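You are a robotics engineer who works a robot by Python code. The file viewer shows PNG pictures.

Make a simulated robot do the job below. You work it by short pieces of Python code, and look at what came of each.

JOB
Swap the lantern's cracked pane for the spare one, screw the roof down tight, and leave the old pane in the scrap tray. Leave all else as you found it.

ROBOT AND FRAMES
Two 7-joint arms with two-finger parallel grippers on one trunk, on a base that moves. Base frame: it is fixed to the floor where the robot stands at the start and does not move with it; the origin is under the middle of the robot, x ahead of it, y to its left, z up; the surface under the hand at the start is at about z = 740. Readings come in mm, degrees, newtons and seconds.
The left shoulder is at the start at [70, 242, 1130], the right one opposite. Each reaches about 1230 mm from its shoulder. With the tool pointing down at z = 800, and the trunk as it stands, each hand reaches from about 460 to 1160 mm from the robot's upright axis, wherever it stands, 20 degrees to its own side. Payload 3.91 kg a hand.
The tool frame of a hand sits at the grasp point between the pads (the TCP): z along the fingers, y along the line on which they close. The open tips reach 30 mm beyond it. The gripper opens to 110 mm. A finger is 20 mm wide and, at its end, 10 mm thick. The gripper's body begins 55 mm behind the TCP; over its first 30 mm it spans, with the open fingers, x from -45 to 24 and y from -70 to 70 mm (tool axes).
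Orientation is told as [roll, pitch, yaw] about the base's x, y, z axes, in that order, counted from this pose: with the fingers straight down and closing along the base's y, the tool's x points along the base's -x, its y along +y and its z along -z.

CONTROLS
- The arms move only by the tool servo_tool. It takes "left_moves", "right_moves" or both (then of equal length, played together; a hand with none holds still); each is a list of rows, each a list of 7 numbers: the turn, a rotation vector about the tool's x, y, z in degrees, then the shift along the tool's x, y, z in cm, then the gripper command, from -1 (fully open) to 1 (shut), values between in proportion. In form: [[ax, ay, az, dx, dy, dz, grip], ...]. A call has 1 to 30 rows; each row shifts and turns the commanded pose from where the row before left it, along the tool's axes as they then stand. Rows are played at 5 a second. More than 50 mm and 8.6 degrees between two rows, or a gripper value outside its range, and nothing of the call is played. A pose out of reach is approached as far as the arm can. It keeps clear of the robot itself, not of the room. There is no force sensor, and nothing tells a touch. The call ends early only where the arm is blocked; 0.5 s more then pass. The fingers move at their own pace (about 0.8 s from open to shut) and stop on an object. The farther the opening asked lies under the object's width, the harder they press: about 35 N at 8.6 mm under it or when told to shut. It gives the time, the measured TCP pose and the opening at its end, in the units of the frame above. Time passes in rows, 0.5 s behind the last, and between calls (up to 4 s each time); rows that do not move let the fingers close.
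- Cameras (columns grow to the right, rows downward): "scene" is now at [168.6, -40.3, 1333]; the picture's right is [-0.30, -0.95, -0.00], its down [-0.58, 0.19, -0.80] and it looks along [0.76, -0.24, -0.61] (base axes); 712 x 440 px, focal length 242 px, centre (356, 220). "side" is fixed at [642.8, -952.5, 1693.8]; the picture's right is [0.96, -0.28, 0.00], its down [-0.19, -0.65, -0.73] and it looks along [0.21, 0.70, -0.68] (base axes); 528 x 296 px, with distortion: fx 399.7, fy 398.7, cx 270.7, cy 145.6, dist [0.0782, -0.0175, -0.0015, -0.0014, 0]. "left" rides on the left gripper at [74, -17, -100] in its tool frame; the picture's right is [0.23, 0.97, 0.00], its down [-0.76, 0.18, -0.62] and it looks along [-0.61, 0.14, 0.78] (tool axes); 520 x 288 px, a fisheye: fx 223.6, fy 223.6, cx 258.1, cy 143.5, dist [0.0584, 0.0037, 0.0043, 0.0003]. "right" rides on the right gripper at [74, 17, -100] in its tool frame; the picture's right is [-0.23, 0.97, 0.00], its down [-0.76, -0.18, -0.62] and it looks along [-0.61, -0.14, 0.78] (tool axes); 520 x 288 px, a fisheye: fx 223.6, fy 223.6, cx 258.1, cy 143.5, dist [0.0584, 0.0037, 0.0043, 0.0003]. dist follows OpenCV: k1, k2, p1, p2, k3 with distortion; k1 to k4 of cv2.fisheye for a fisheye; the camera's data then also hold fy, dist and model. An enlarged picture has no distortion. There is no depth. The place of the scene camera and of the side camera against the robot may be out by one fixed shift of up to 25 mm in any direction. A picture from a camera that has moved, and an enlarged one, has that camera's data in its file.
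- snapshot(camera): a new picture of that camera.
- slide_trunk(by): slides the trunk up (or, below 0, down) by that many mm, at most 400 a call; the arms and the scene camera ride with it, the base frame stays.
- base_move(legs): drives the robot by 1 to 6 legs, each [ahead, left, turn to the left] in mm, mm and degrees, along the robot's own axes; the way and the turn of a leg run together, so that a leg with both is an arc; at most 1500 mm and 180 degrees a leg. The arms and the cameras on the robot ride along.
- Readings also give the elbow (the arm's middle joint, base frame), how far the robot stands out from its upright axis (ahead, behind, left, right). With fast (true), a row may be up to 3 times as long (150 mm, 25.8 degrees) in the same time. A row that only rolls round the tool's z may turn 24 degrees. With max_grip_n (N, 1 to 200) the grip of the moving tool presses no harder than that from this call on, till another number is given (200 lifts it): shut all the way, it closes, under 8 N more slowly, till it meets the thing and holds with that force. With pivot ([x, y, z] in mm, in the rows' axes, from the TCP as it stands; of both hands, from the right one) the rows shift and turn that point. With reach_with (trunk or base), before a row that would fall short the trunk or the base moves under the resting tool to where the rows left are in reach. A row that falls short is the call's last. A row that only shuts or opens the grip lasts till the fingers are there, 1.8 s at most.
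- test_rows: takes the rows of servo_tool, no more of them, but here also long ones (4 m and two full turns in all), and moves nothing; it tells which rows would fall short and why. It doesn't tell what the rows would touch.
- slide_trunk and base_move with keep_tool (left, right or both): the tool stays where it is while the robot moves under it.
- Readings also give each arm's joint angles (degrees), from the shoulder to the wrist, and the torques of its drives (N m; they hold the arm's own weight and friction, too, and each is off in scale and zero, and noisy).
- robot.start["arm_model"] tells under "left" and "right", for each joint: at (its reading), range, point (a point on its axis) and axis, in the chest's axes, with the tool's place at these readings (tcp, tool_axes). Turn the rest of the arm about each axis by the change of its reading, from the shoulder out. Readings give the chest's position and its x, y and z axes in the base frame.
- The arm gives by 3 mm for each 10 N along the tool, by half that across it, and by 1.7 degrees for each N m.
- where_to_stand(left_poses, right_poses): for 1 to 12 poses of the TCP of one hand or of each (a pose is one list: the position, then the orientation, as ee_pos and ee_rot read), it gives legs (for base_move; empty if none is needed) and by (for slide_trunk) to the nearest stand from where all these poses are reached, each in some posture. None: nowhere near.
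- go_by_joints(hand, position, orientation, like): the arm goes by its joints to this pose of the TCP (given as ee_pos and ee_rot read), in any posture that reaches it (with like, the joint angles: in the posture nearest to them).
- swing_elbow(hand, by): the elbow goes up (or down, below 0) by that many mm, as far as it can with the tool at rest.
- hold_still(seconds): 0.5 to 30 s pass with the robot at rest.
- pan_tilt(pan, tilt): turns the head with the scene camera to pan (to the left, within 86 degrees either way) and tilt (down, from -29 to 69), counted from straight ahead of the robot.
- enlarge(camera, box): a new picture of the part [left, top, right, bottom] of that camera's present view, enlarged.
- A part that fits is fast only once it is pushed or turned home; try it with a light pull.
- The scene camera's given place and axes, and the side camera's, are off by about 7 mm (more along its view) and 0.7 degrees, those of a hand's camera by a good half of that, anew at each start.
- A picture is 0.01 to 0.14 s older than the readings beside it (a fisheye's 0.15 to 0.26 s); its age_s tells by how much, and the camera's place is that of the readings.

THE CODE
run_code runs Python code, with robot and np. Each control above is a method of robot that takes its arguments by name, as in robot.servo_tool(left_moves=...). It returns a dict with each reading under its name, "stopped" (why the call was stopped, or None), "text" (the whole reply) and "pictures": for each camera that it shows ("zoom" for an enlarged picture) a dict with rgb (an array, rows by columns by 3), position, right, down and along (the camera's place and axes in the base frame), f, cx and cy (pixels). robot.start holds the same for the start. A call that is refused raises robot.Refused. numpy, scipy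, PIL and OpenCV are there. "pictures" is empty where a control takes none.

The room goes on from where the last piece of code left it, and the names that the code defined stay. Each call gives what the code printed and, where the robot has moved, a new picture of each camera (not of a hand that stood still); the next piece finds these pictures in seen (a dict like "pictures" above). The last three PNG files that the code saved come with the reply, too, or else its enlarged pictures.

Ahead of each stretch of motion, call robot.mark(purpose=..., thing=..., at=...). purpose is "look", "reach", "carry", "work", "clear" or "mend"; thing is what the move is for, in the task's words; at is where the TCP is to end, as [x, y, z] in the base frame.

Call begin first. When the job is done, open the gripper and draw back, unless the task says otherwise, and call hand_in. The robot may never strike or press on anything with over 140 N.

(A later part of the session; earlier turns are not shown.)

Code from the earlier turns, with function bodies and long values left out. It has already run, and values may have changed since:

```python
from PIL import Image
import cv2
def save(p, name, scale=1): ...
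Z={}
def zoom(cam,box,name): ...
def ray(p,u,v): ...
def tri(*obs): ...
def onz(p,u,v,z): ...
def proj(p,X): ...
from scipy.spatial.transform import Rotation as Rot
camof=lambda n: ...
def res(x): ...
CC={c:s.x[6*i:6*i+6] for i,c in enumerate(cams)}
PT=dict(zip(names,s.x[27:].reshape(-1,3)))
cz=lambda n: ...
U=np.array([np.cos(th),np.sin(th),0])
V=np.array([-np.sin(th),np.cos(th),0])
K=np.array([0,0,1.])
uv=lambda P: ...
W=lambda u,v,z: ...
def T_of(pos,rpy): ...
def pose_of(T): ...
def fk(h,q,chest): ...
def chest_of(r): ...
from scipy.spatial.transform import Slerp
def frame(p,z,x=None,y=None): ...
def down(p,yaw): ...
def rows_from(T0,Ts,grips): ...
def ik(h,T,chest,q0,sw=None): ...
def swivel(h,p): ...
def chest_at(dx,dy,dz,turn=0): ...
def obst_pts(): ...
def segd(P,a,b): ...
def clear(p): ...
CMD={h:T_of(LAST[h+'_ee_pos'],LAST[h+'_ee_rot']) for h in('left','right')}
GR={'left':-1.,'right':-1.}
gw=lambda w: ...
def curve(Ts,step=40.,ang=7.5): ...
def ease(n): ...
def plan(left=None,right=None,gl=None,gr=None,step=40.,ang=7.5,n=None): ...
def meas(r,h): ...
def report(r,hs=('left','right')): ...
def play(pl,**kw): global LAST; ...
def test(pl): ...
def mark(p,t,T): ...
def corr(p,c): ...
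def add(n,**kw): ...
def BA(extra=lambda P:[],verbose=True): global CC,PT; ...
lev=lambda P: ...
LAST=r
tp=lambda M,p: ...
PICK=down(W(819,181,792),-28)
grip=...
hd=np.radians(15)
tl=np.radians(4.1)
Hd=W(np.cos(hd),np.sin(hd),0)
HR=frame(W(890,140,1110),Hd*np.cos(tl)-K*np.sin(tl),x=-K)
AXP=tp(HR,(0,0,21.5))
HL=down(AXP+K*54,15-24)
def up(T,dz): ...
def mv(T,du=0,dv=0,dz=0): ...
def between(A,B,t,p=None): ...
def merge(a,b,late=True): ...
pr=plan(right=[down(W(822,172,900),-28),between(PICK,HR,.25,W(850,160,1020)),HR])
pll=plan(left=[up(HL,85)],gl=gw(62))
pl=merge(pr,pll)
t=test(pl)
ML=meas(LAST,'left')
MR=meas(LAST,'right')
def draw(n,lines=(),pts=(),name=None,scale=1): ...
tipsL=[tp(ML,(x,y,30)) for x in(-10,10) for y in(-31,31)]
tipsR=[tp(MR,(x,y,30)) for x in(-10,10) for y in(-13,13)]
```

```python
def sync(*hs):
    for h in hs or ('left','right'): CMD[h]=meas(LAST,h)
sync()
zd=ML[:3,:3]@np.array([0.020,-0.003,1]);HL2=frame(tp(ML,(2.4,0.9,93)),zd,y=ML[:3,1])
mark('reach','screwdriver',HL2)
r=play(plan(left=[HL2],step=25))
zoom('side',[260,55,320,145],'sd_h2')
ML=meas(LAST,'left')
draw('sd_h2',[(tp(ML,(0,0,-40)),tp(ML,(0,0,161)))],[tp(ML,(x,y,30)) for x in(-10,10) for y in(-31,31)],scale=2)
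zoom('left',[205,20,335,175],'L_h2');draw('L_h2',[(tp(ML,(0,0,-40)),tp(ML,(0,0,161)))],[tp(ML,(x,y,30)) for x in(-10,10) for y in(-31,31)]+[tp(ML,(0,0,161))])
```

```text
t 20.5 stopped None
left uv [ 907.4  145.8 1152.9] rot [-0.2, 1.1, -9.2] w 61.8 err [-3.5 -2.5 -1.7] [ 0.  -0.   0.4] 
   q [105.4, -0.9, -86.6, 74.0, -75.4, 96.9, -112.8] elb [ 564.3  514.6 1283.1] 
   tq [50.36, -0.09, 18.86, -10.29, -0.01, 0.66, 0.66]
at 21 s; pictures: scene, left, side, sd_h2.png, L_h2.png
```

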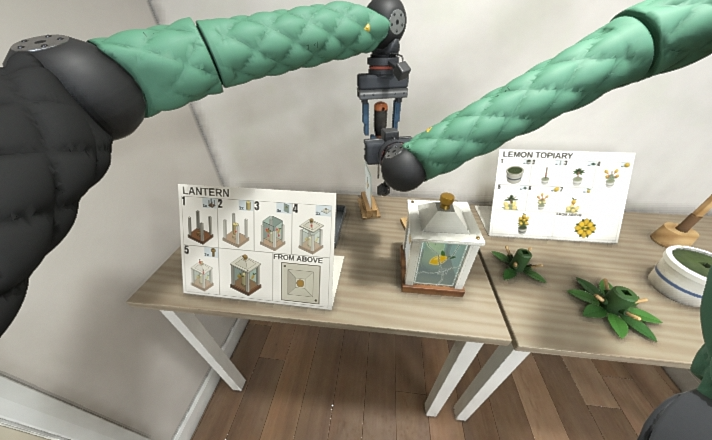

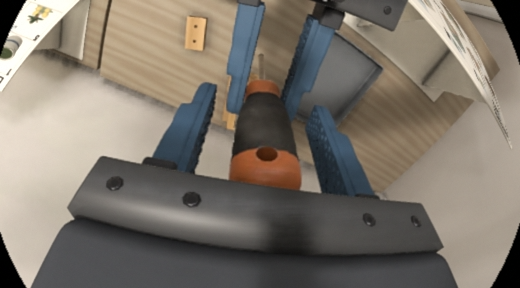

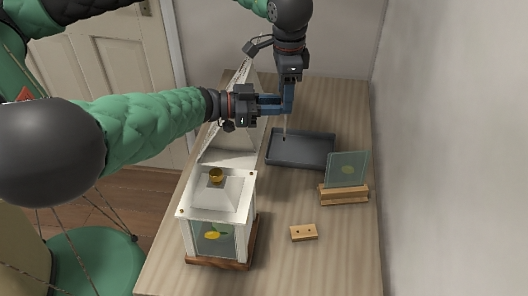

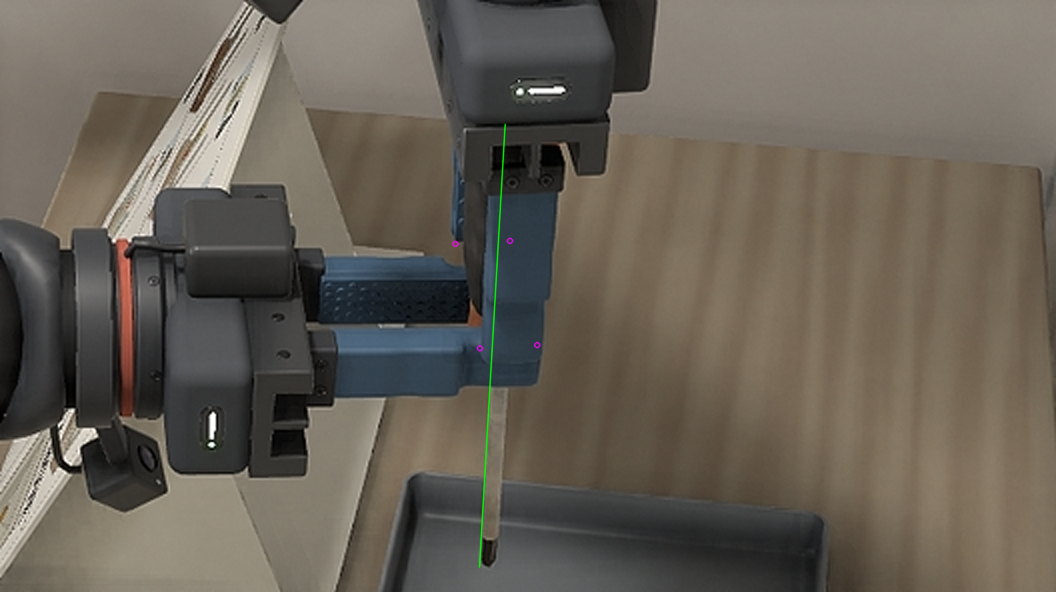

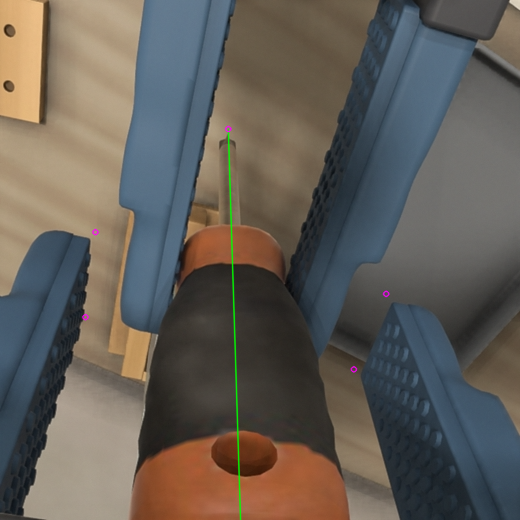

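```python
r=robot.snapshot(camera='left');print(r['text']);print(r.keys())
p=r['pictures']['left'];print(p['position'],tp(meas(LAST,'left'),(74,-17,-100)), Z['L_h2']['position'],Z['L_h1']['position'])
print(robot.enlarge(camera='left',box=[205,20,335,175])['text'])
```

```text
taken
dict_keys(['stopped', 'text', 'taken', 'pictures'])
[ 814.8 -242.2 1257.5] [ 814.4 -240.8 1254.4] [ 814.8 -242.2 1257.5] [ 818.5 -242.3 1349.9]
3.01 times; it has an f, cx and cy of its own
at 21 s; pictures: 063_zoom.png
```

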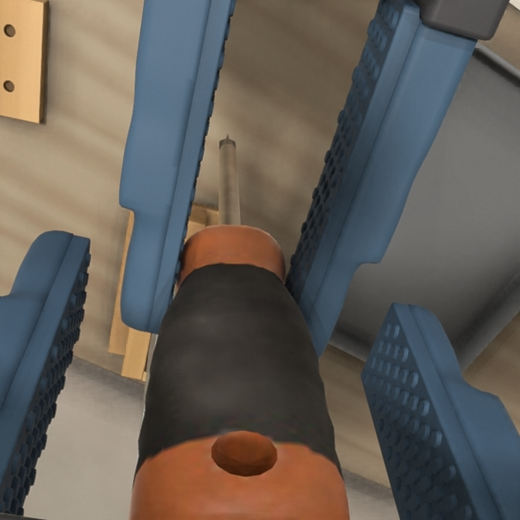

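```python
LOG=[]
mark('reach','screwdriver',HL2)
r=robot.servo_tool(left_moves=[[0,0,0,-0.17,0,0,gw(50)],[0,0,0,0,0,0,1.]]);GR['left']=1.;LAST=r;sync('left');report(r)
zoom('left',[205,20,335,175],'L_h3');save(Z['L_h3'],'a.png')
zoom('side',[260,55,320,145],'sd_h3');save(Z['sd_h3'],'b.png',2)
```

```text
t 21.7 stopped None
left uv [ 908.4  146.8 1153.5] rot [-0.2, 1.1, -9.2] w 32.7 err [0. 0. 0.] [-0. -0. -0.] 
   q [105.4, -1.0, -86.6, 73.7, -75.4, 97.1, -112.9] elb [ 567.1  514.7 1283. ] 
   tq [50.89, -2.18, 19.52, -10.23, 0.12, 0.47, 0.77]
right uv [ 891.1  141.9 1108.8] rot [1.2, -85.8, -10.5] w 26.2 err [ 0.1 -0.4  0.1] [-0.  -0.1  0.1] 
   q [-43.3, 132.5, 34.3, 135.0, 8.0, -78.4, 122.2] elb [ 684.1 -332.5 1389.8] 
   tq [31.42, 9.92, 14.01, -1.0, -0.82, -0.48, 0.74]
at 22 s; pictures: scene, left, side, a.png, b.png
```

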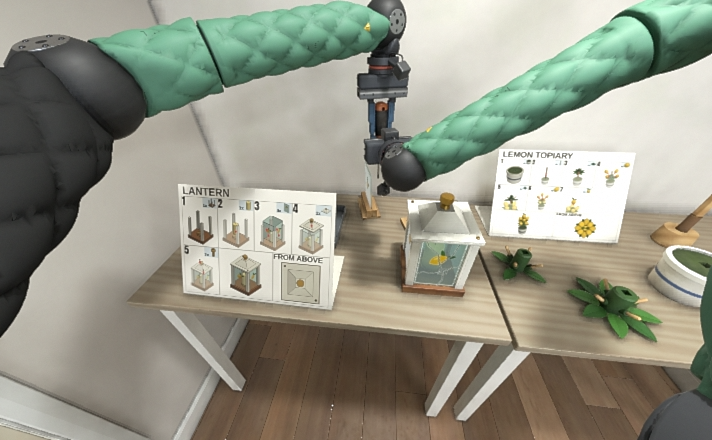

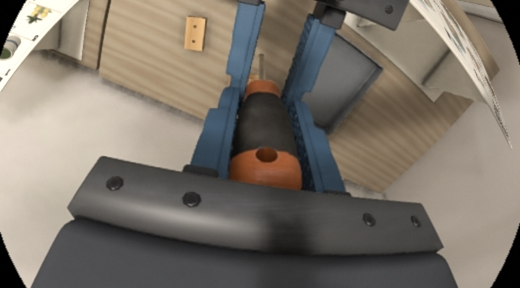

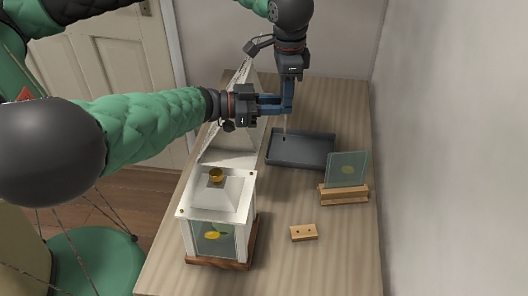

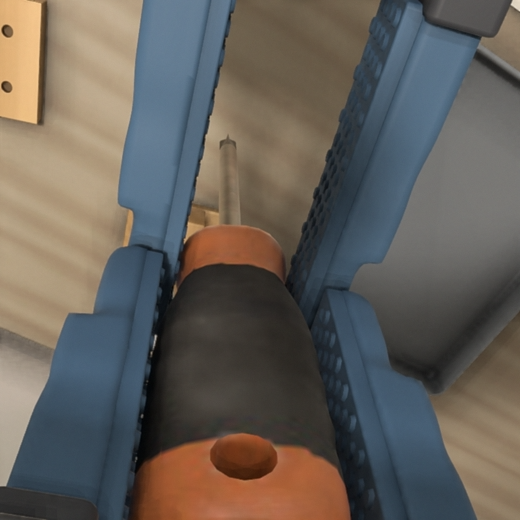

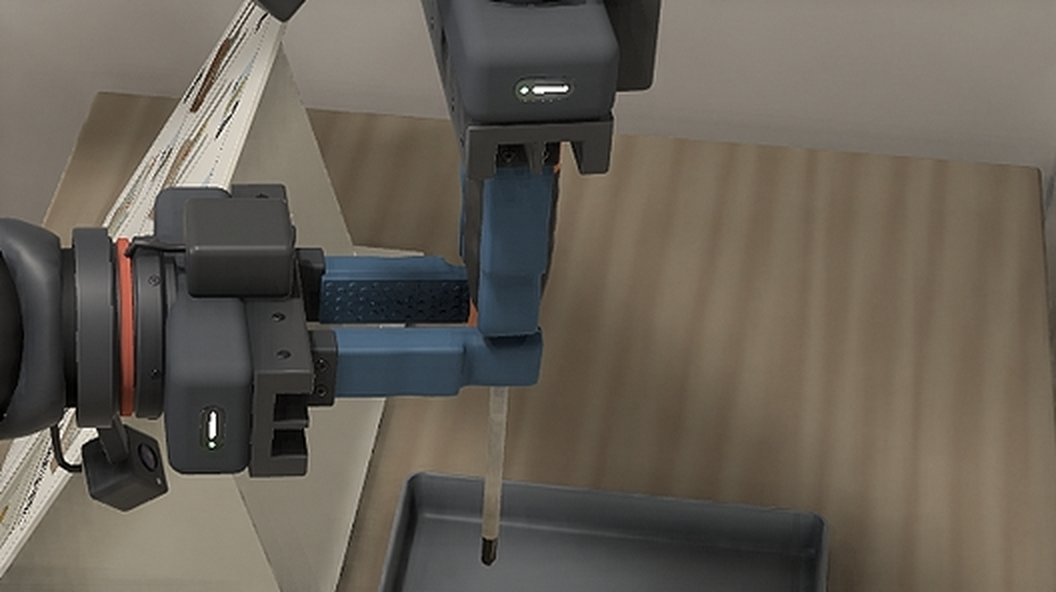

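```python
def chest_now():
    C=chest_of(LAST);C[:3,3]+=[8,-4,-8];return C
C=chest_now()
def aim(p,heading,tilt):
    h=np.radians(heading);t=np.radians(tilt);d=W(np.cos(h),np.sin(h),0)
    return frame(p,d*np.cos(t)-K*np.sin(t),x=-K*np.cos(t)-d*np.sin(t))
q0=np.array(LAST['right_joint angles'])
print(uv(fk('right',q0,C)[0][:3,3]))
WAIT=aim(W(790,-230,1060),95,35)
B1=CMD['right'].copy();B1[:3,3]=tp(B1,(0,0,-42))
for B2 in [aim(W(830,-20,1165),35,12),aim(W(810,-130,1170),55,20)]:
    q1,e,p=ik('right',B2,C,q0);print('B2',q1,e,uv(p[3]),swivel('right',p))
    for sw in (75,90):
        q2,e,p=ik('right',WAIT,C,np.array([100,70,-110,120,20,-60,100.]),sw);print(' wait',q2,e,uv(p[3]),uv(p[5]))
        for t in np.linspace(0,1,7):
            F,p=fk('right',q1*(1-t)+q2*t,C);print('    ',uv(F[:3,3]),uv(F[:3,2]),'wr',uv(p[5]),'el',uv(p[3]))
```

```text
[ 890.2  141.4 1109. ]
B2 [  8.8 125.2 -14.1 142.4  -5.6 -31.6 126.5] 0.003895374445953598 [ 450.2 -509.  1433.6] 56.650476215556836
 wait [ 50.4 113.1 -57.9 118.  -23.3  61.6  96.2] 0.004077781847804103 [ 367.6 -614.  1259.7] [ 803.4 -385.  1168.9]
     [ 830.  -20. 1165.] [ 0.8  0.6 -0.2] wr [ 677.8 -126.5 1204.4] el [ 450.2 -509.  1433.6]
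     [ 840.5  -47.9 1157.9] [ 0.7  0.6 -0.3] wr [ 705.4 -170.1 1211.7] el [ 425.3 -534.1 1410.8]
     [ 843.1  -79.7 1145.9] [ 0.6  0.7 -0.4] wr [ 729.4 -215.7 1214.1] el [ 404.4 -556.4 1384.2]
     [ 838.4 -114.5 1129. ] [ 0.5  0.8 -0.4] wr [ 750.4 -261.6 1210.8] el [ 388.1 -575.6 1354.9]
     [ 827.  -151.4 1108. ] [ 0.3  0.8 -0.5] wr [ 769.2 -306.  1201.9] el [ 376.5 -591.6 1323.7]
     [ 810.3 -189.9 1084.4] [ 0.1  0.8 -0.5] wr [ 786.6 -347.6 1187.7] el [ 369.7 -604.4 1291.6]
     [ 790. -230. 1060.] [-0.1  0.8 -0.6] wr [ 803.4 -385.  1168.9] el [ 367.6 -614.  1259.7]
 wait [ 83.1 108.5 -80.1 118.  -35.6  68.1 108.9] 0.003182067650554687 [ 367.3 -630.1 1150.7] [ 803.4 -385.  1168.9]
     [ 830.  -20. 1165.] [ 0.8  0.6 -0.2] wr [ 677.8 -126.5 1204.4] el [ 450.2 -509.  1433.6]
     [ 837.8  -62.7 1174.4] [ 0.7  0.6 -0.2] wr [ 700.5 -185.7 1220.3] el [ 404.7 -548.6 1397.6]
     [ 836.4 -104.7 1170.4] [ 0.6  0.7 -0.3] wr [ 718.7 -243.3 1225.4] el [ 371.1 -580.8 1351.2]
     [ 828.2 -142.8 1153.4] [ 0.5  0.8 -0.4] wr [ 735.6 -294.8 1219.8] el [ 350.8 -605.  1298.9]
     [ 816.  -175.6 1126.3] [ 0.3  0.8 -0.4] wr [ 754.3 -336.6 1205.9] el [ 344.1 -620.9 1245.2]
     [ 802.4 -203.8 1093.3] [ 0.1  0.9 -0.5] wr [ 776.7 -366.7 1187.5] el [ 350.3 -629.  1194.6]
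     [ 790. -230. 1060.] [-0.1  0.8 -0.6] wr [ 803.4 -385.  1168.9] el [ 367.3 -630.1 1150.7]
B2 [ 67.3 111.6 -58.2 133.9 118.9 -22.6 -16.8] 0.019569261634827355 [ 350.8 -626.5 1211.3] 87.45916218977462
 wait [ 50.4 113.1 -57.9 118.  -23.3  61.6  96.2] 0.004077781847804103 [ 367.6 -614.  1259.7] [ 803.4 -385.  1168.9]
     [ 810. -130. 1170.] [ 0.5  0.8 -0.3] wr [ 707.7 -276.2 1235. ] el [ 350.8 -626.5 1211.3]
     [ 859.9 -160.1 1196. ] [ 0.7  0.7 -0.2] wr [ 726.6 -292.3 1225.1] el [ 352.6 -624.9 1219.5]
     [ 877.  -173.4 1222.3] [0.7 0.7 0. ] wr [ 744.5 -309.2 1214.5] el [ 354.8 -623.1 1227.7]
     [ 867.1 -171.2 1227.3] [0.6 0.8 0.1] wr [ 761.1 -327.  1203.4] el [ 357.4 -621.1 1235.8]
     [ 841.7 -167.3 1198. ] [0.3 0.9 0. ] wr [ 776.5 -345.6 1192. ] el [ 360.4 -618.9 1243.9]
     [ 813.1 -181.6 1136.5] [ 0.1  1.  -0.2] wr [ 790.6 -365.  1180.5] el [ 363.8 -616.5 1251.9]
     [ 790. -230. 1060.] [-0.1  0.8 -0.6] wr [ 803.4 -385.  1168.9] el [ 367.6 -614.  1259.7]
 wait [ 83.1 108.5 -80.1 118.  -35.6  68.1 108.9] 0.003182067650554687 [ 367.3 -630.1 1150.7] [ 803.4 -385.  1168.9]
     [ 810. -130. 1170.] [ 0.5  0.8 -0.3] wr [ 707.7 -276.2 1235. ] el [ 350.8 -626.5 1211.3]
     [ 859.2 -161.3 1209.4] [ 0.7  0.7 -0.1] wr [ 725.2 -294.7 1226.8] el [ 352.5 -627.9 1200.5]
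     [ 869.  -174.9 1246.6] [0.7 0.7 0.2] wr [ 742.1 -313.2 1217.4] el [ 354.6 -628.9 1189.9]
     [ 849.6 -172.  1255. ] [0.5 0.8 0.3] wr [ 758.4 -331.5 1206.8] el [ 357.2 -629.7 1179.6]
     [ 819.7 -167.1 1220.5] [0.2 1.  0.1] wr [ 774.1 -349.7 1195.1] el [ 360.2 -630.1 1169.7]
     [ 797.  -180.9 1148. ] [ 0.   1.  -0.2] wr [ 789.1 -367.5 1182.4] el [ 363.6 -630.3 1160. ]
     [ 790. -230. 1060.] [-0.1  0.8 -0.6] wr [ 803.4 -385.  1168.9] el [ 367.3 -630.1 1150.7]
at 22 s; pictures: none, as the robot has not moved
```

```python
WAIT=aim(W(790,-200,1030),90,52)
B2=aim(W(835,10,1150),28,14)
q1,e,p=ik('right',B2,C,q0);print('B2',q1,e,uv(p[3]),swivel('right',p))
for sw in (80,88):
    q2,e,p=ik('right',WAIT,C,np.array([100,80,-100,125,130,-60,-40.]),sw);print(' wait',q2,e,uv(p[3]),uv(p[5]))
    for t in np.linspace(0,1,9):
        F,p=fk('right',q1*(1-t)+q2*t,C);print('    ',uv(F[:3,3]),uv(F[:3,2]),'cam',uv(tp(F,(74,17,-102))),'wr',uv(p[5]),'el',uv(p[3]))
print(test(plan(right=[B1,B2])))
print(test(plan(right=[B1,B2,WAIT])))
```

```text
B2 [ -1.9 123.5  -1.6 143.3   9.  -43.6 116.8] 0.0030533391310019866 [ 504.8 -489.7 1423.4] 57.637964709264345
 wait [ 54.  109.1 -56.  123.4 131.2 -60.5 -59.4] 0.002364521259482033 [ 391.7 -615.7 1231.3] [ 790.1 -317.  1179.6]
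     [ 835.   10. 1150.] [ 0.9  0.5 -0.2] cam [ 723.8  -29.9 1102.9] wr [ 672.2  -76.4 1195.9] el [ 504.8 -489.7 1423.4]
     [ 861.9  -59.2 1138.6] [ 0.9  0.3 -0.4] cam [ 744.1  -92.  1103.7] wr [ 691.7 -110.2 1205.7] el [ 477.3 -514.4 1409. ]
     [ 872.6 -121.5 1119.3] [ 0.9  0.1 -0.5] cam [ 749.8 -150.8 1103.9] wr [ 708.7 -144.9 1212.4] el [ 452.9 -536.8 1390.2]
     [ 869.9 -171.4 1094.4] [ 0.8  0.  -0.6] cam [ 746.9 -202.1 1103.9] wr [ 723.8 -179.5 1215.5] el [ 432.2 -556.9 1367.8]
     [ 857.6 -205.3 1067.8] [ 0.6  0.  -0.8] cam [ 741.9 -244.7 1103.1] wr [ 737.5 -212.8 1214.7] el [ 415.5 -574.2 1342.6]
     [ 839.8 -222.3 1044.2] [ 0.5  0.1 -0.9] cam [ 740.3 -278.7 1099.9] wr [ 750.4 -244.  1210.3] el [ 403.1 -588.8 1315.5]
     [ 820.4 -224.3 1027.9] [ 0.3  0.3 -0.9] cam [ 744.9 -303.8 1092.3] wr [ 763.2 -272.1 1202.6] el [ 395.  -600.6 1287.3]
     [ 802.9 -215.2 1022.6] [ 0.1  0.4 -0.9] cam [ 756.1 -318.6 1079.8] wr [ 776.2 -296.6 1192.1] el [ 391.3 -609.5 1259. ]
     [ 790. -200. 1030.] [-0.   0.6 -0.8] cam [ 773.  -321.1 1064.8] wr [ 790.1 -317.  1179.6] el [ 391.7 -615.7 1231.3]
 wait [ 74.1 106.  -71.  123.4 125.6 -66.2 -54.3] 0.00146180518222769 [ 394.5 -623.6 1171.1] [ 790.1 -317.  1179.6]
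     [ 835.   10. 1150.] [ 0.9  0.5 -0.2] cam [ 723.8  -29.9 1102.9] wr [ 672.2  -76.4 1195.9] el [ 504.8 -489.7 1423.4]
     [ 863.4  -70.4 1147.7] [ 0.9  0.3 -0.3] cam [ 745.7  -99.5 1109.6] wr [ 690.5 -118.1 1210.1] el [ 467.3 -521.5 1405.1]
     [ 873.9 -142.2 1133.3] [ 0.9  0.1 -0.5] cam [ 750.6 -164.6 1112.2] wr [ 705.4 -159.6 1219.1] el [ 435.4 -549.6 1379.3]
     [ 870.5 -197.8 1108.9] [ 0.8  0.  -0.6] cam [ 745.3 -219.8 1111.3] wr [ 718.2 -199.2 1222.3] el [ 410.2 -573.4 1347.6]
     [ 857.8 -232.9 1079.4] [ 0.7  0.  -0.7] cam [ 737.6 -263.3 1107.7] wr [ 730.2 -234.9 1220.1] el [ 392.4 -592.7 1312.1]
     [ 840.3 -246.8 1051.4] [ 0.5  0.1 -0.9] cam [ 734.2 -295.7 1101.4] wr [ 742.7 -265.3 1213.2] el [ 382.2 -607.2 1274.8]
     [ 821.6 -242.1 1031. ] [ 0.3  0.2 -0.9] cam [ 738.8 -317.2 1091.7] wr [ 756.5 -289.4 1203.1] el [ 379.5 -617.  1237.6]
     [ 804.3 -224.4 1023.1] [ 0.2  0.4 -0.9] cam [ 752.3 -326.3 1078.5] wr [ 772.2 -306.6 1191.3] el [ 383.9 -622.3 1202.4]
     [ 790. -200. 1030.] [-0.   0.6 -0.8] cam [ 773.  -321.1 1064.8] wr [ 790.1 -317.  1179.6] el [ 394.5 -623.6 1171.1]
every row is in reach
every row is in reach
at 22 s; pictures: scene, side
```

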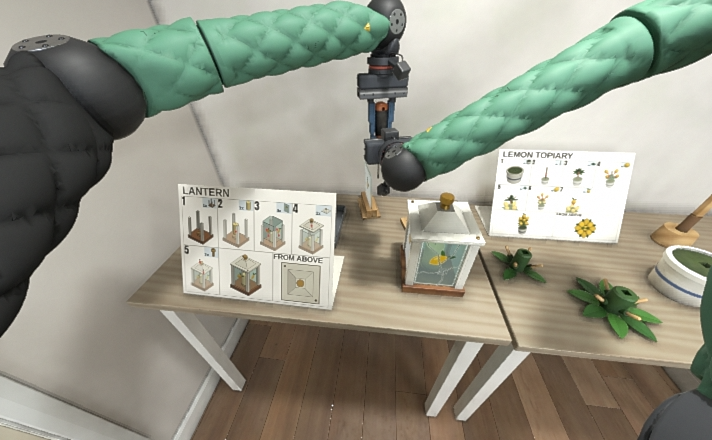

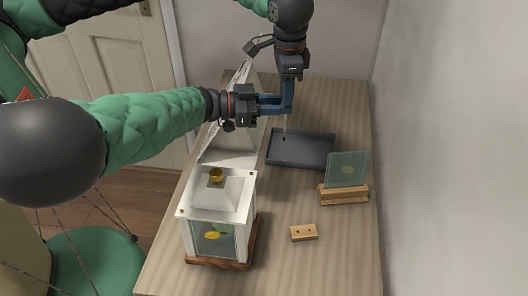

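```python
WAIT=aim(W(785,-195,1050),90,44)
q2,e,p=ik('right',WAIT,C,np.array([100,80,-100,125,130,-60,-40.]),92);print(q2,e)
HAND_REL=np.linalg.inv(meas(LAST,'left'))@meas(LAST,'right');HAND_R=meas(LAST,'right');HAND_L=meas(LAST,'left')
mark('clear','screwdriver',B2)
r=grip('right',gw(64))
r=play(plan(right=[B1,B2]))
def joints(h,T,like):
    global LAST
    ps=[float(v) for v in pose_of(T)]
    r=robot.go_by_joints(hand=h,position=ps[:3],orientation=ps[3:],like=[float(v) for v in like]);LAST=r;CMD[h]=T.copy();report(r,[h]);return r
if not r['stopped']:
    mark('reach','lantern roof',WAIT);r=joints('right',WAIT,q2)
```

```text
[ 86.1 106.7 -80.3 123.2 131.1 -65.4 -56.3] 0.0009336194206964863
t 22.5 stopped None
right uv [ 889.9  141.3 1109.1] rot [-4.3, -85.6, -5.2] w 64.4 err [-1.2 -1.1  0.4] [ 0.2  0.1 -0.3] 
   q [-43.2, 132.6, 34.2, 135.0, 8.2, -78.3, 121.8] elb [ 681.  -336.5 1392. ] 
   tq [32.25, 11.0, 12.7, -3.1, -0.4, -0.75, 0.62]
t 24.6 stopped None
right uv [ 836.7   10.5 1152.9] rot [-0.7, -76.2, 4.7] w 64.4 err [1.7 0.5 2.9] [ 0.  -0.2 -0.2] 
   q [-9.3, 102.2, 14.8, 143.4, 23.3, -50.9, 87.1] elb [ 534.4 -558.  1251.4] 
   tq [14.26, 26.11, 14.7, -1.21, -0.22, -0.32, 0.77]
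t 31.9 stopped None
right uv [ 785.8 -196.  1050.8] rot [0.3, -46.0, 65.6] w 64.4 err [ 0.8 -1.   0.8] [-0.  -0.   0.3] 
   q [83.6, 106.5, -78.4, 123.3, 131.1, -64.4, -56.4] elb [ 373.7 -625.8 1155.9] 
   tq [2.77, 0.55, 17.9, -0.25, 0.88, 0.17, 0.65]
at 32 s; pictures: scene, right, side
```

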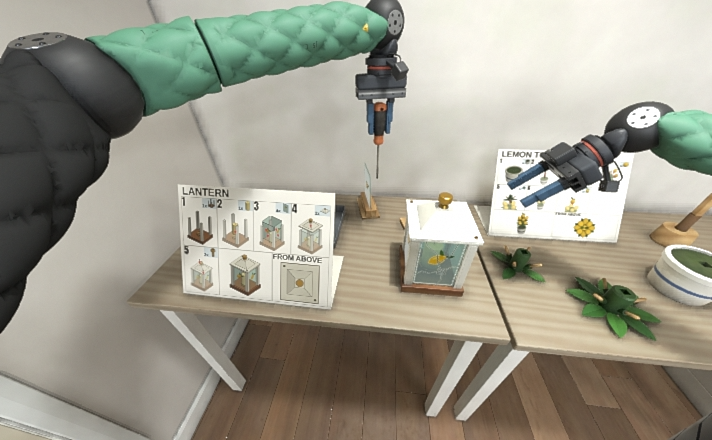

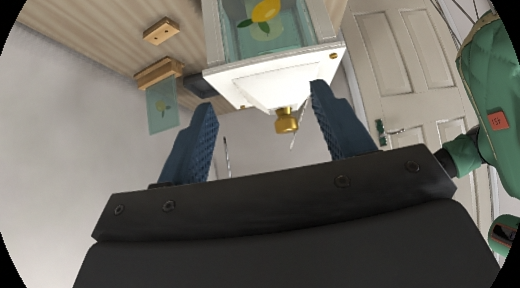

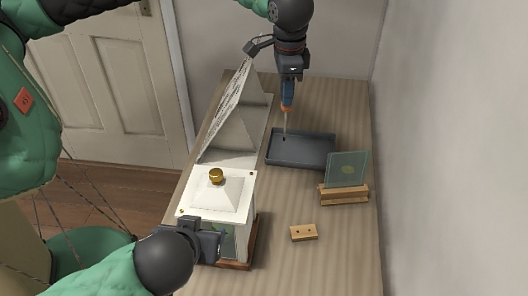

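```python
def zat(cam,X,half,name,ref=None):
    p=corr(ref if ref is not None else robot.snapshot(camera=cam)['pictures'][cam],CC[cam])
    d=np.array(X,float)-p['position'];c=np.array([d@p['right'],d@p['down'],d@p['along']])
    if p.get('model')=='fisheye':
        k=[0.0584,0.0037,0.0043,0.0003];rr=np.hypot(c[0],c[1]);t=np.arctan2(rr,c[2]);td=t*(1+k[0]*t**2+k[1]*t**4+k[2]*t**6+k[3]*t**8);xy=c[:2]/rr*td
    else:
        xy=c[:2]/c[2]
        if cam=='side': r2=xy@xy;xy=xy*(1+0.0782*r2-0.0175*r2**2)
    u,v=p['cx']+p['f']*xy[0],p['cy']+p['f']*xy[1];H,Wd=p['rgb'].shape[:2]
    u=np.clip(u,half,Wd-half);v=np.clip(v,half,H-half)
    return zoom(cam,[int(round(u-half)),int(round(v-half)),int(round(u+half)),int(round(v+half))],name)
def sheet(ns,name='sheet.png',h=440,marks=()):
    ims=[]
    for n in ns:
        p=cz(n);a=np.ascontiguousarray(p['rgb']).copy()
        for X in marks:
            u,v=proj(p,X)
            if abs(u)<5000 and abs(v)<5000: cv2.circle(a,(int(round(u*16)),int(round(v*16))),40,(255,0,255),1,cv2.LINE_AA,4)
        cv2.putText(a,n,(4,14),0,.5,(255,0,0),1);ims.append(a)
    H=max(a.shape[0] for a in ims)
    Image.fromarray(np.hstack([np.pad(a,((0,H-a.shape[0]),(0,0),(0,0))) for a in ims])).save(name)
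ML=meas(LAST,'left');TIP=tp(ML,(0,0,160))
for c,n,hf in(('left','L_t1',14),('scene','sc_t1',14),('side','sd_t1',16),('right','R_t1',16)):
    z=zat(c,TIP+K*4,hf,n);print(n,z['rgb'].shape,z['f'],proj(cz(n),TIP))
sheet(['L_t1','R_t1'],'a.png',marks=[TIP]);sheet(['sc_t1','sd_t1'],'b.png',marks=[TIP])
zat('right',PT['sA'],14,'R_sA2');zat('right',PT['sB'],14,'R_sB2');sheet(['R_sA2','R_sB2'],'c.png',marks=[PT['sA'],PT['sB']])
```

```text
L_t1 (520, 520, 3) 1939.9 [263.4 259.3]
sc_t1 (440, 712, 3) 3807.8 [360.2 246.2]
sd_t1 (296, 528, 3) 3691.7 [261.9 157.2]
R_t1 (520, 520, 3) 1939.9 [255.5 246.6]
at 32 s; pictures: a.png, b.png, c.png
```

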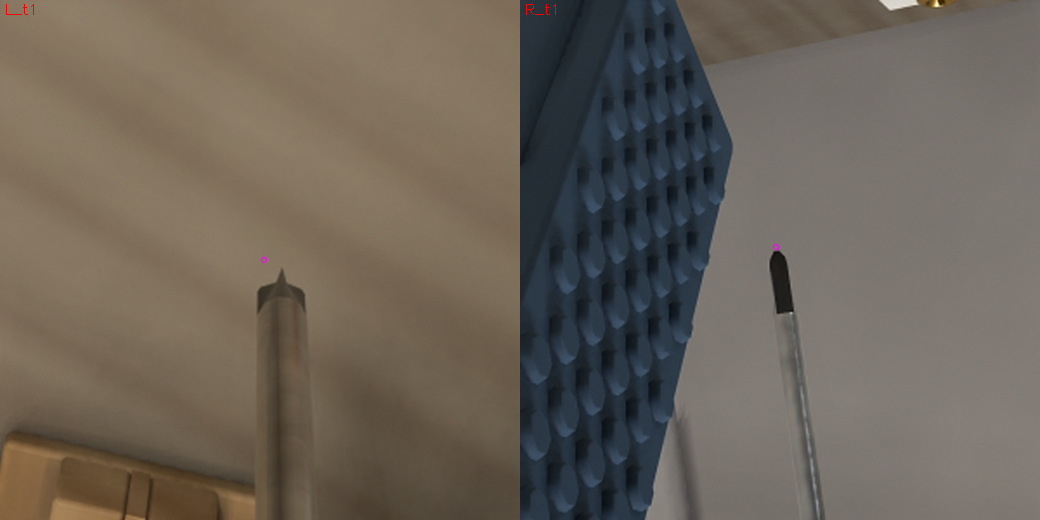

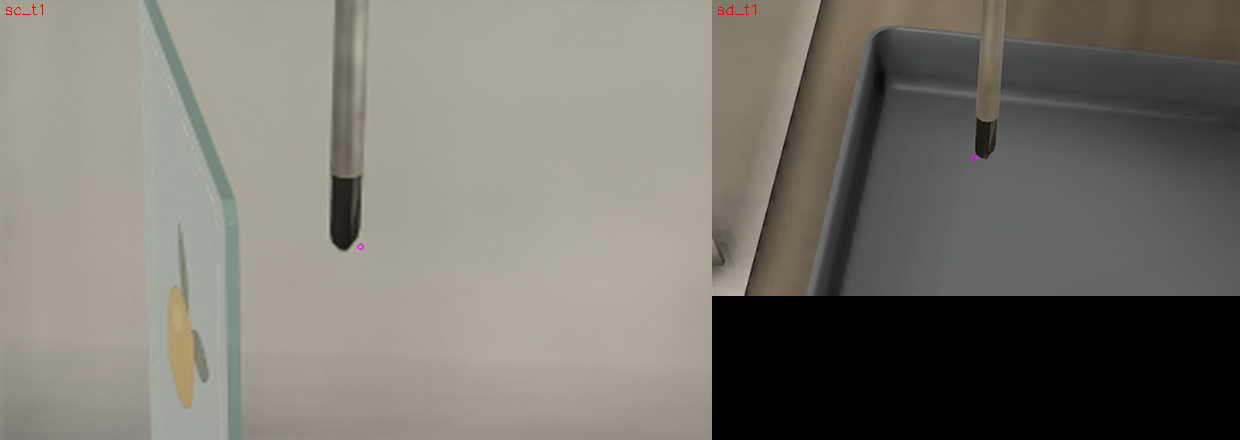

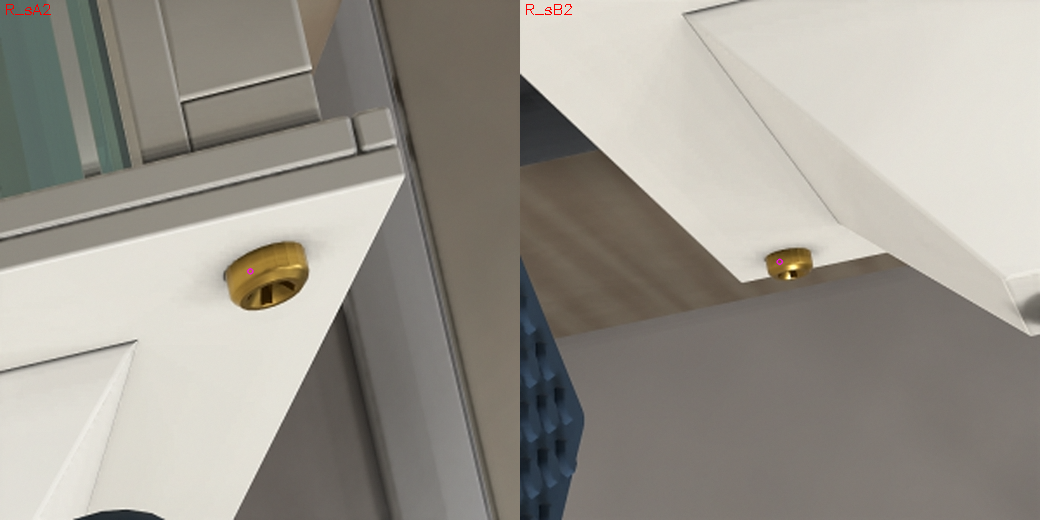

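```python
def rect(n,Cn,half=8,px=400):
    p=cz(n);g=np.linspace(-half,half,px);X=Cn[None,None]+(-g)[:,None,None]*U+(-g)[None,:,None]*V
    d=X-p['position'];zz=d@p['along'];mx=(p['cx']+p['f']*(d@p['right'])/zz).astype('f4');my=(p['cy']+p['f']*(d@p['down'])/zz).astype('f4')
    return cv2.remap(np.ascontiguousarray(p['rgb']),mx,my,cv2.INTER_CUBIC)
Image.fromarray(np.hstack([rect('R_sA',PT['sA']),rect('R_sB',PT['sB']),rect('R_lan2',PT['sA'])])).save('a.png')
ob=[(cz('L_t1'),281,280),(cz('R_t1'),256,251),(cz('sc_t1'),344,250),(cz('sd_t1'),273,159)]
inv=lambda M,X:M[:3,:3].T@(X-M[:3,3])
X,e=tri(*ob);print(inv(ML,X),e)
X,e=tri(*ob[2:]);print(inv(ML,X),e)
o,d=ray(*ob[0]);o=inv(ML,o);d=ML[:3,:3].T@d;print(o+d*(161-o[2])/d[2])
print(uv(tri((cz('R_sA2'),273,293),(cz('sc_roof'),583,360),(cz('sd_roof'),112,211))[0]))
```

```text
[ -2.4   2.4 161. ] [0.5 1.8 0.6 1.8]
[ -3.6   2.  162.6] [0.2 0.2]
[ -2.2   2.8 161. ]
[703.9 -83.1 966. ]
at 32 s; pictures: a.png
```

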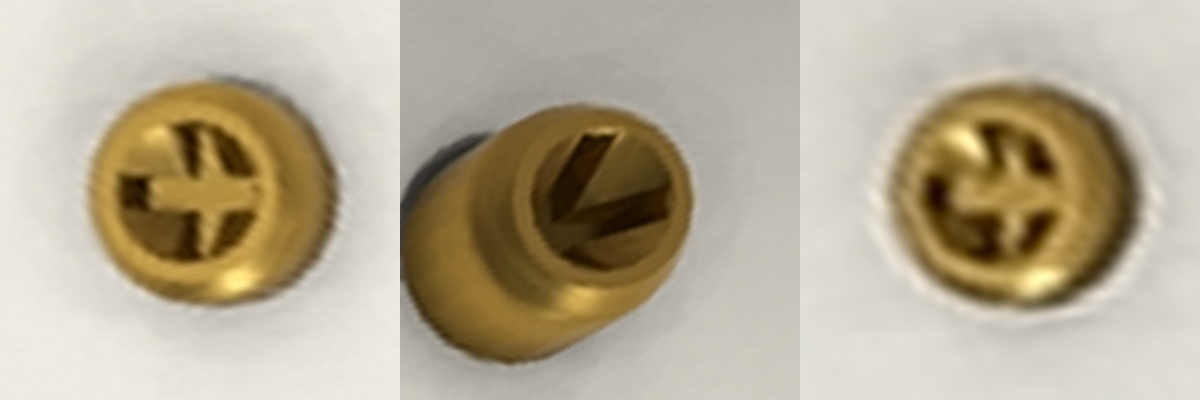

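```python
TIPO=np.array([-2.3,2.5,161.])
def tipat(P,yaw,off=None):
    T=down([0,0,0],yaw);T[:3,3]=np.array(P,float)-T[:3,:3]@(TIPO if off is None else off);return T
SB=W(839.0,50.4,965.5);SA=W(704.7,-83.1,965.5)
T=tipat(SB+K*7,-35)
mark('reach','back screw',T)
r=play(plan(left=[up(between(CMD['left'],T,.6),8),T],step=30))
def look(X,tag,cs=('left','right','scene','side'),marks=(),hf=14):
    ns=[]
    for c in cs:
        n={'left':'L','right':'R','scene':'sc','side':'sd'}[c]+'_'+tag;zat(c,X,hf*(1.4 if c=='side' else 1),n);ns.append(n)
    ims=[]
    for n in ns:
        p=cz(n);a=np.ascontiguousarray(p['rgb']).copy()
        for Y in marks:
            u,v=proj(p,Y);cv2.circle(a,(int(round(u*16)),int(round(v*16))),40,(255,0,255),1,cv2.LINE_AA,4)
        cv2.putText(a,n,(4,14),0,.5,(255,0,0),1);ims.append(a)
    rowsI=[]
    for i in range(0,len(ims),2):
        H=max(a.shape[0] for a in ims[i:i+2]);rowsI.append(np.hstack([np.pad(a,((0,H-a.shape[0]),(0,0),(0,0))) for a in ims[i:i+2]]))
    for i,a in enumerate(rowsI): Image.fromarray(a).save('v%d.png'%i)
look(SB,'b1')
print(robot.test_rows(left_moves=[[0,0,-22.5,0,0,0,1]]*12,pivot=[float(v) for v in TIPO])['text'])
```

```text
t 33.8 stopped None
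left uv [ 838.4   46.1 1133.8] rot [-0.2, -0.2, -34.9] w 32.7 err [ 2.2 -2.3  0.3] [ 0.2 -0.2 -0.1] 
   q [104.4, -4.6, -84.9, 82.2, -76.6, 95.1, -126.6] elb [ 580.2  482.8 1271.4] 
   tq [47.61, -0.77, 20.92, -10.05, 0.05, 0.48, 0.8]
every row is in reach
at 34 s; pictures: scene, left, side, v0.png, v1.png
```

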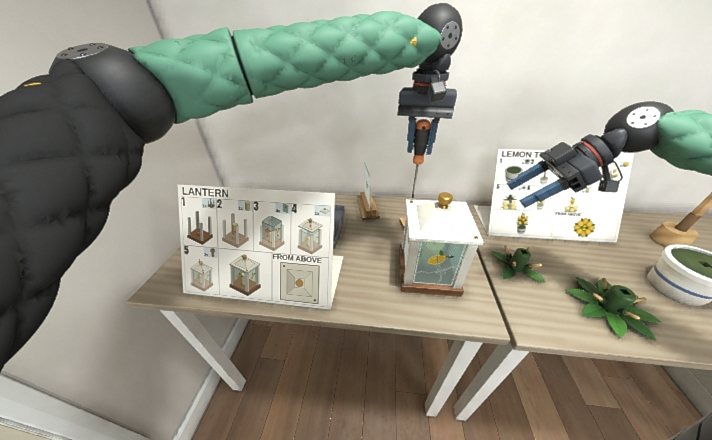

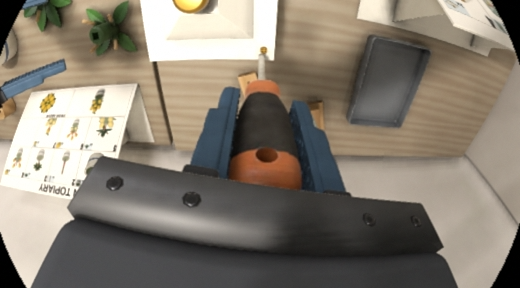

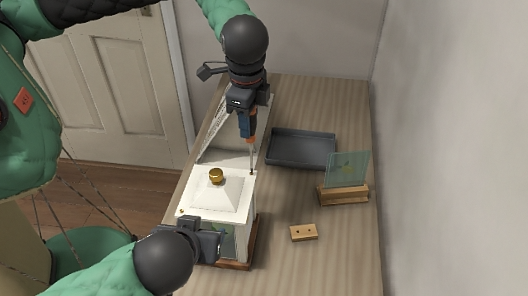

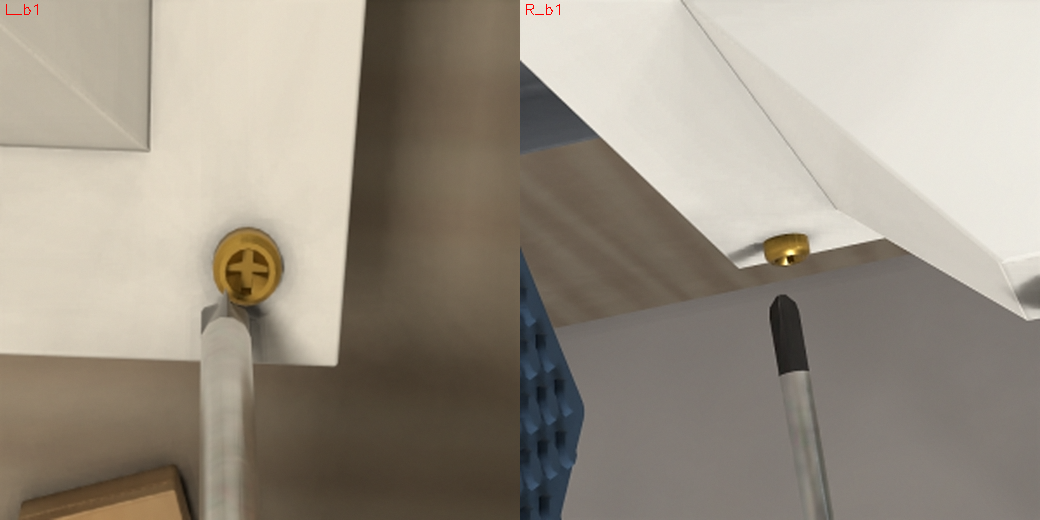

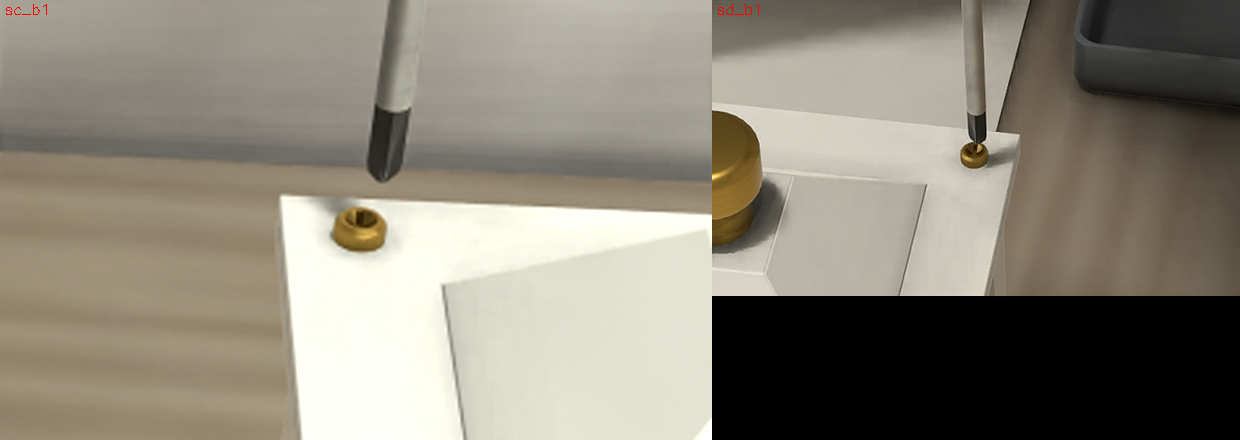

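```python
def rel(X0,obs):
    A=[];b=[]
    for n,a,c in obs:
        p=cz(n);J=np.array([(proj(p,X0+e*.5)-proj(p,X0-e*.5)) for e in np.eye(3)]).T;A.append(J);b+=list(np.array(c,float)-a)
    A=np.vstack(A);x,*_=np.linalg.lstsq(A,np.array(b),rcond=None);print('rel uv',uv(x),'res',A@x-b);return x
d=rel(SB,[('L_b1',(247,272),(226,305)),('R_b1',(268,260),(261,295)),('sc_b1',(360,217),(381,181)),('sd_b1',(261,150),(266,143))])
ML=meas(LAST,'left');print(uv(tp(ML,TIPO)),uv(tp(ML,TIPO)-d))
```

```text
rel uv [ 2.1 -2.8  6.8] res [-0.1 -1.5 -1.2 -2.5 -0.7 -3.2 -0.6 -0.5]
[841.6  47.5 972.8] [839.5  50.2 966. ]
at 34 s; pictures: none, as the robot has not moved
```

```python
def steps(h,deltas,g=None,**kw):
    Ts=[];T=CMD[h].copy()
    for dl in deltas: T=mv(T,*dl);Ts.append(T)
    g=GR[h] if g is None else g
    return play({h:(rows_from(CMD[h],Ts,[g]*len(Ts)),Ts,g)},**kw)
SB=W(839.5,50.2,966.0)
mark('work','back screw',tipat(SB-K*4,-35))
r=steps('left',[(-2.1,2.8,-2.5),(0,0,-3),(0,0,-3),(0,0,-2.5)])
print(uv(tp(meas(r,'left'),TIPO)))
look(SB,'b2')
```

```text
t 34.9 stopped None
left uv [ 834.5   50.  1123.7] rot [-0.2, -0.7, -34.8] w 32.7 err [ 0.3 -1.1  1.2] [ 0.2 -0.7 -0.2] 
   q [103.9, -4.0, -85.2, 83.5, -77.3, 94.3, -126.0] elb [ 578.5  489.2 1267.9] 
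   tq [46.14, 0.39, 19.19, -8.96, 0.11, 0.87, 0.75]
[839.   51.1 962.7]
at 35 s; pictures: scene, left, side, v0.png, v1.png
```

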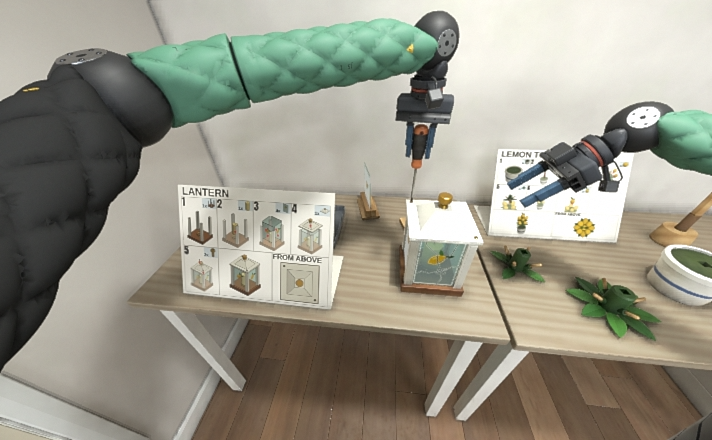

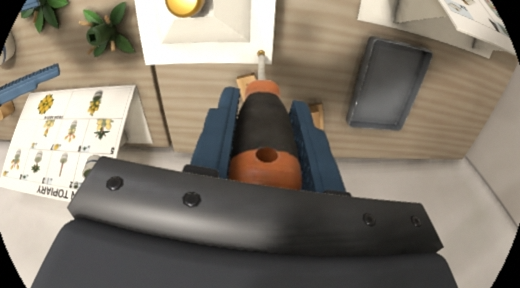

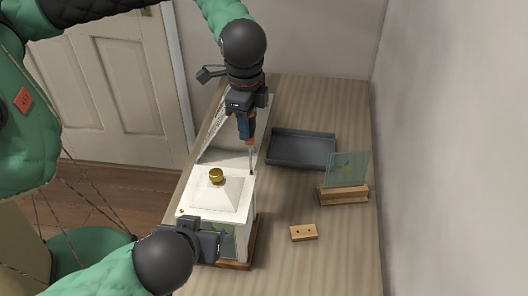

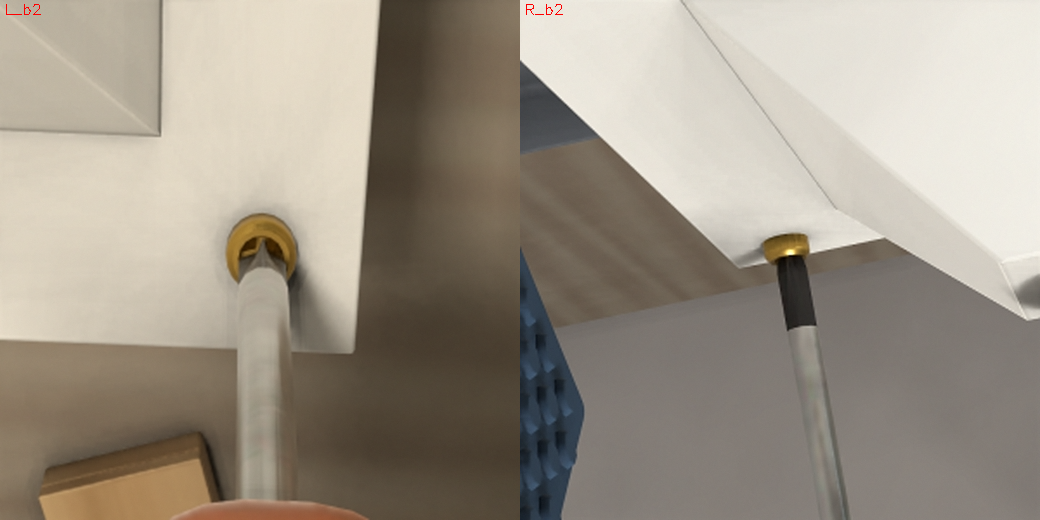

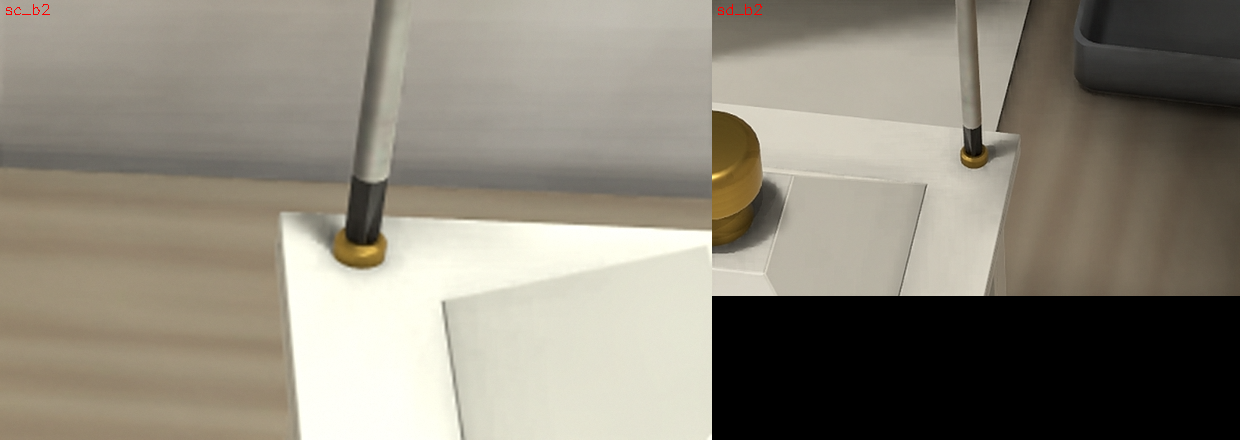

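```python
YAW=[-35.]
def roll(angles,dz=0.,pre=(),post=(),**kw):
    """angles: CCW from above; dz: rise in mm spread over them; pre/post: pure rises"""
    global LAST
    tot=sum(abs(a) for a in angles) or 1;g=GR['left']
    rows=[[0,0,0,0,0,-d/10,g] for d in pre]+[[0,0,-float(a),0,0,-dz/10*abs(a)/tot,g] for a in angles]+[[0,0,0,0,0,-d/10,g] for d in post]
    return piv(rows,**kw)
def piv(rows,**kw):
    global LAST
    r=robot.servo_tool(left_moves=rows,pivot=[float(v) for v in TIPO],**kw);LAST=r
    P=np.eye(4);P[:3,3]=TIPO;T=CMD['left']@P
    for w in rows:
        D=np.eye(4);D[:3,:3]=Rot.from_rotvec(w[:3],degrees=True).as_matrix();D[:3,3]=np.array(w[3:6])*10;T=T@D;YAW[0]-=w[2]
    CMD['left']=T@np.linalg.inv(P);report(r,['left']);print('tip',uv(tp(meas(r,'left'),TIPO)),'cmd tip',uv(T[:3,3]),'yaw',YAW[0])
    if r['stopped']: print(r['text'])
    return r
mark('work','back screw',tipat(SB-K*6,55))
r=roll([8,14,22,24,22],pre=[-2])
look(SB,'b3')
```

```text
t 36.7 stopped None
left uv [ 840.2   49.1 1124.7] rot [-0.1, 0.6, 55.3] w 32.7 err [ 1.3 -1.4  4.2] [ 0.1  0.6 -0.3] 
   q [109.3, -4.3, -91.6, 82.3, -70.5, 88.7, -38.3] elb [ 568.4  479.1 1311.5] 
   tq [41.67, 1.69, 14.53, -12.23, -0.72, 1.19, 0.64]
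tip [838.1  50.1 963.7] cmd tip [836.9  53.2 959.5] yaw 55.0
at 37 s; pictures: scene, left, side, v0.png, v1.png
```

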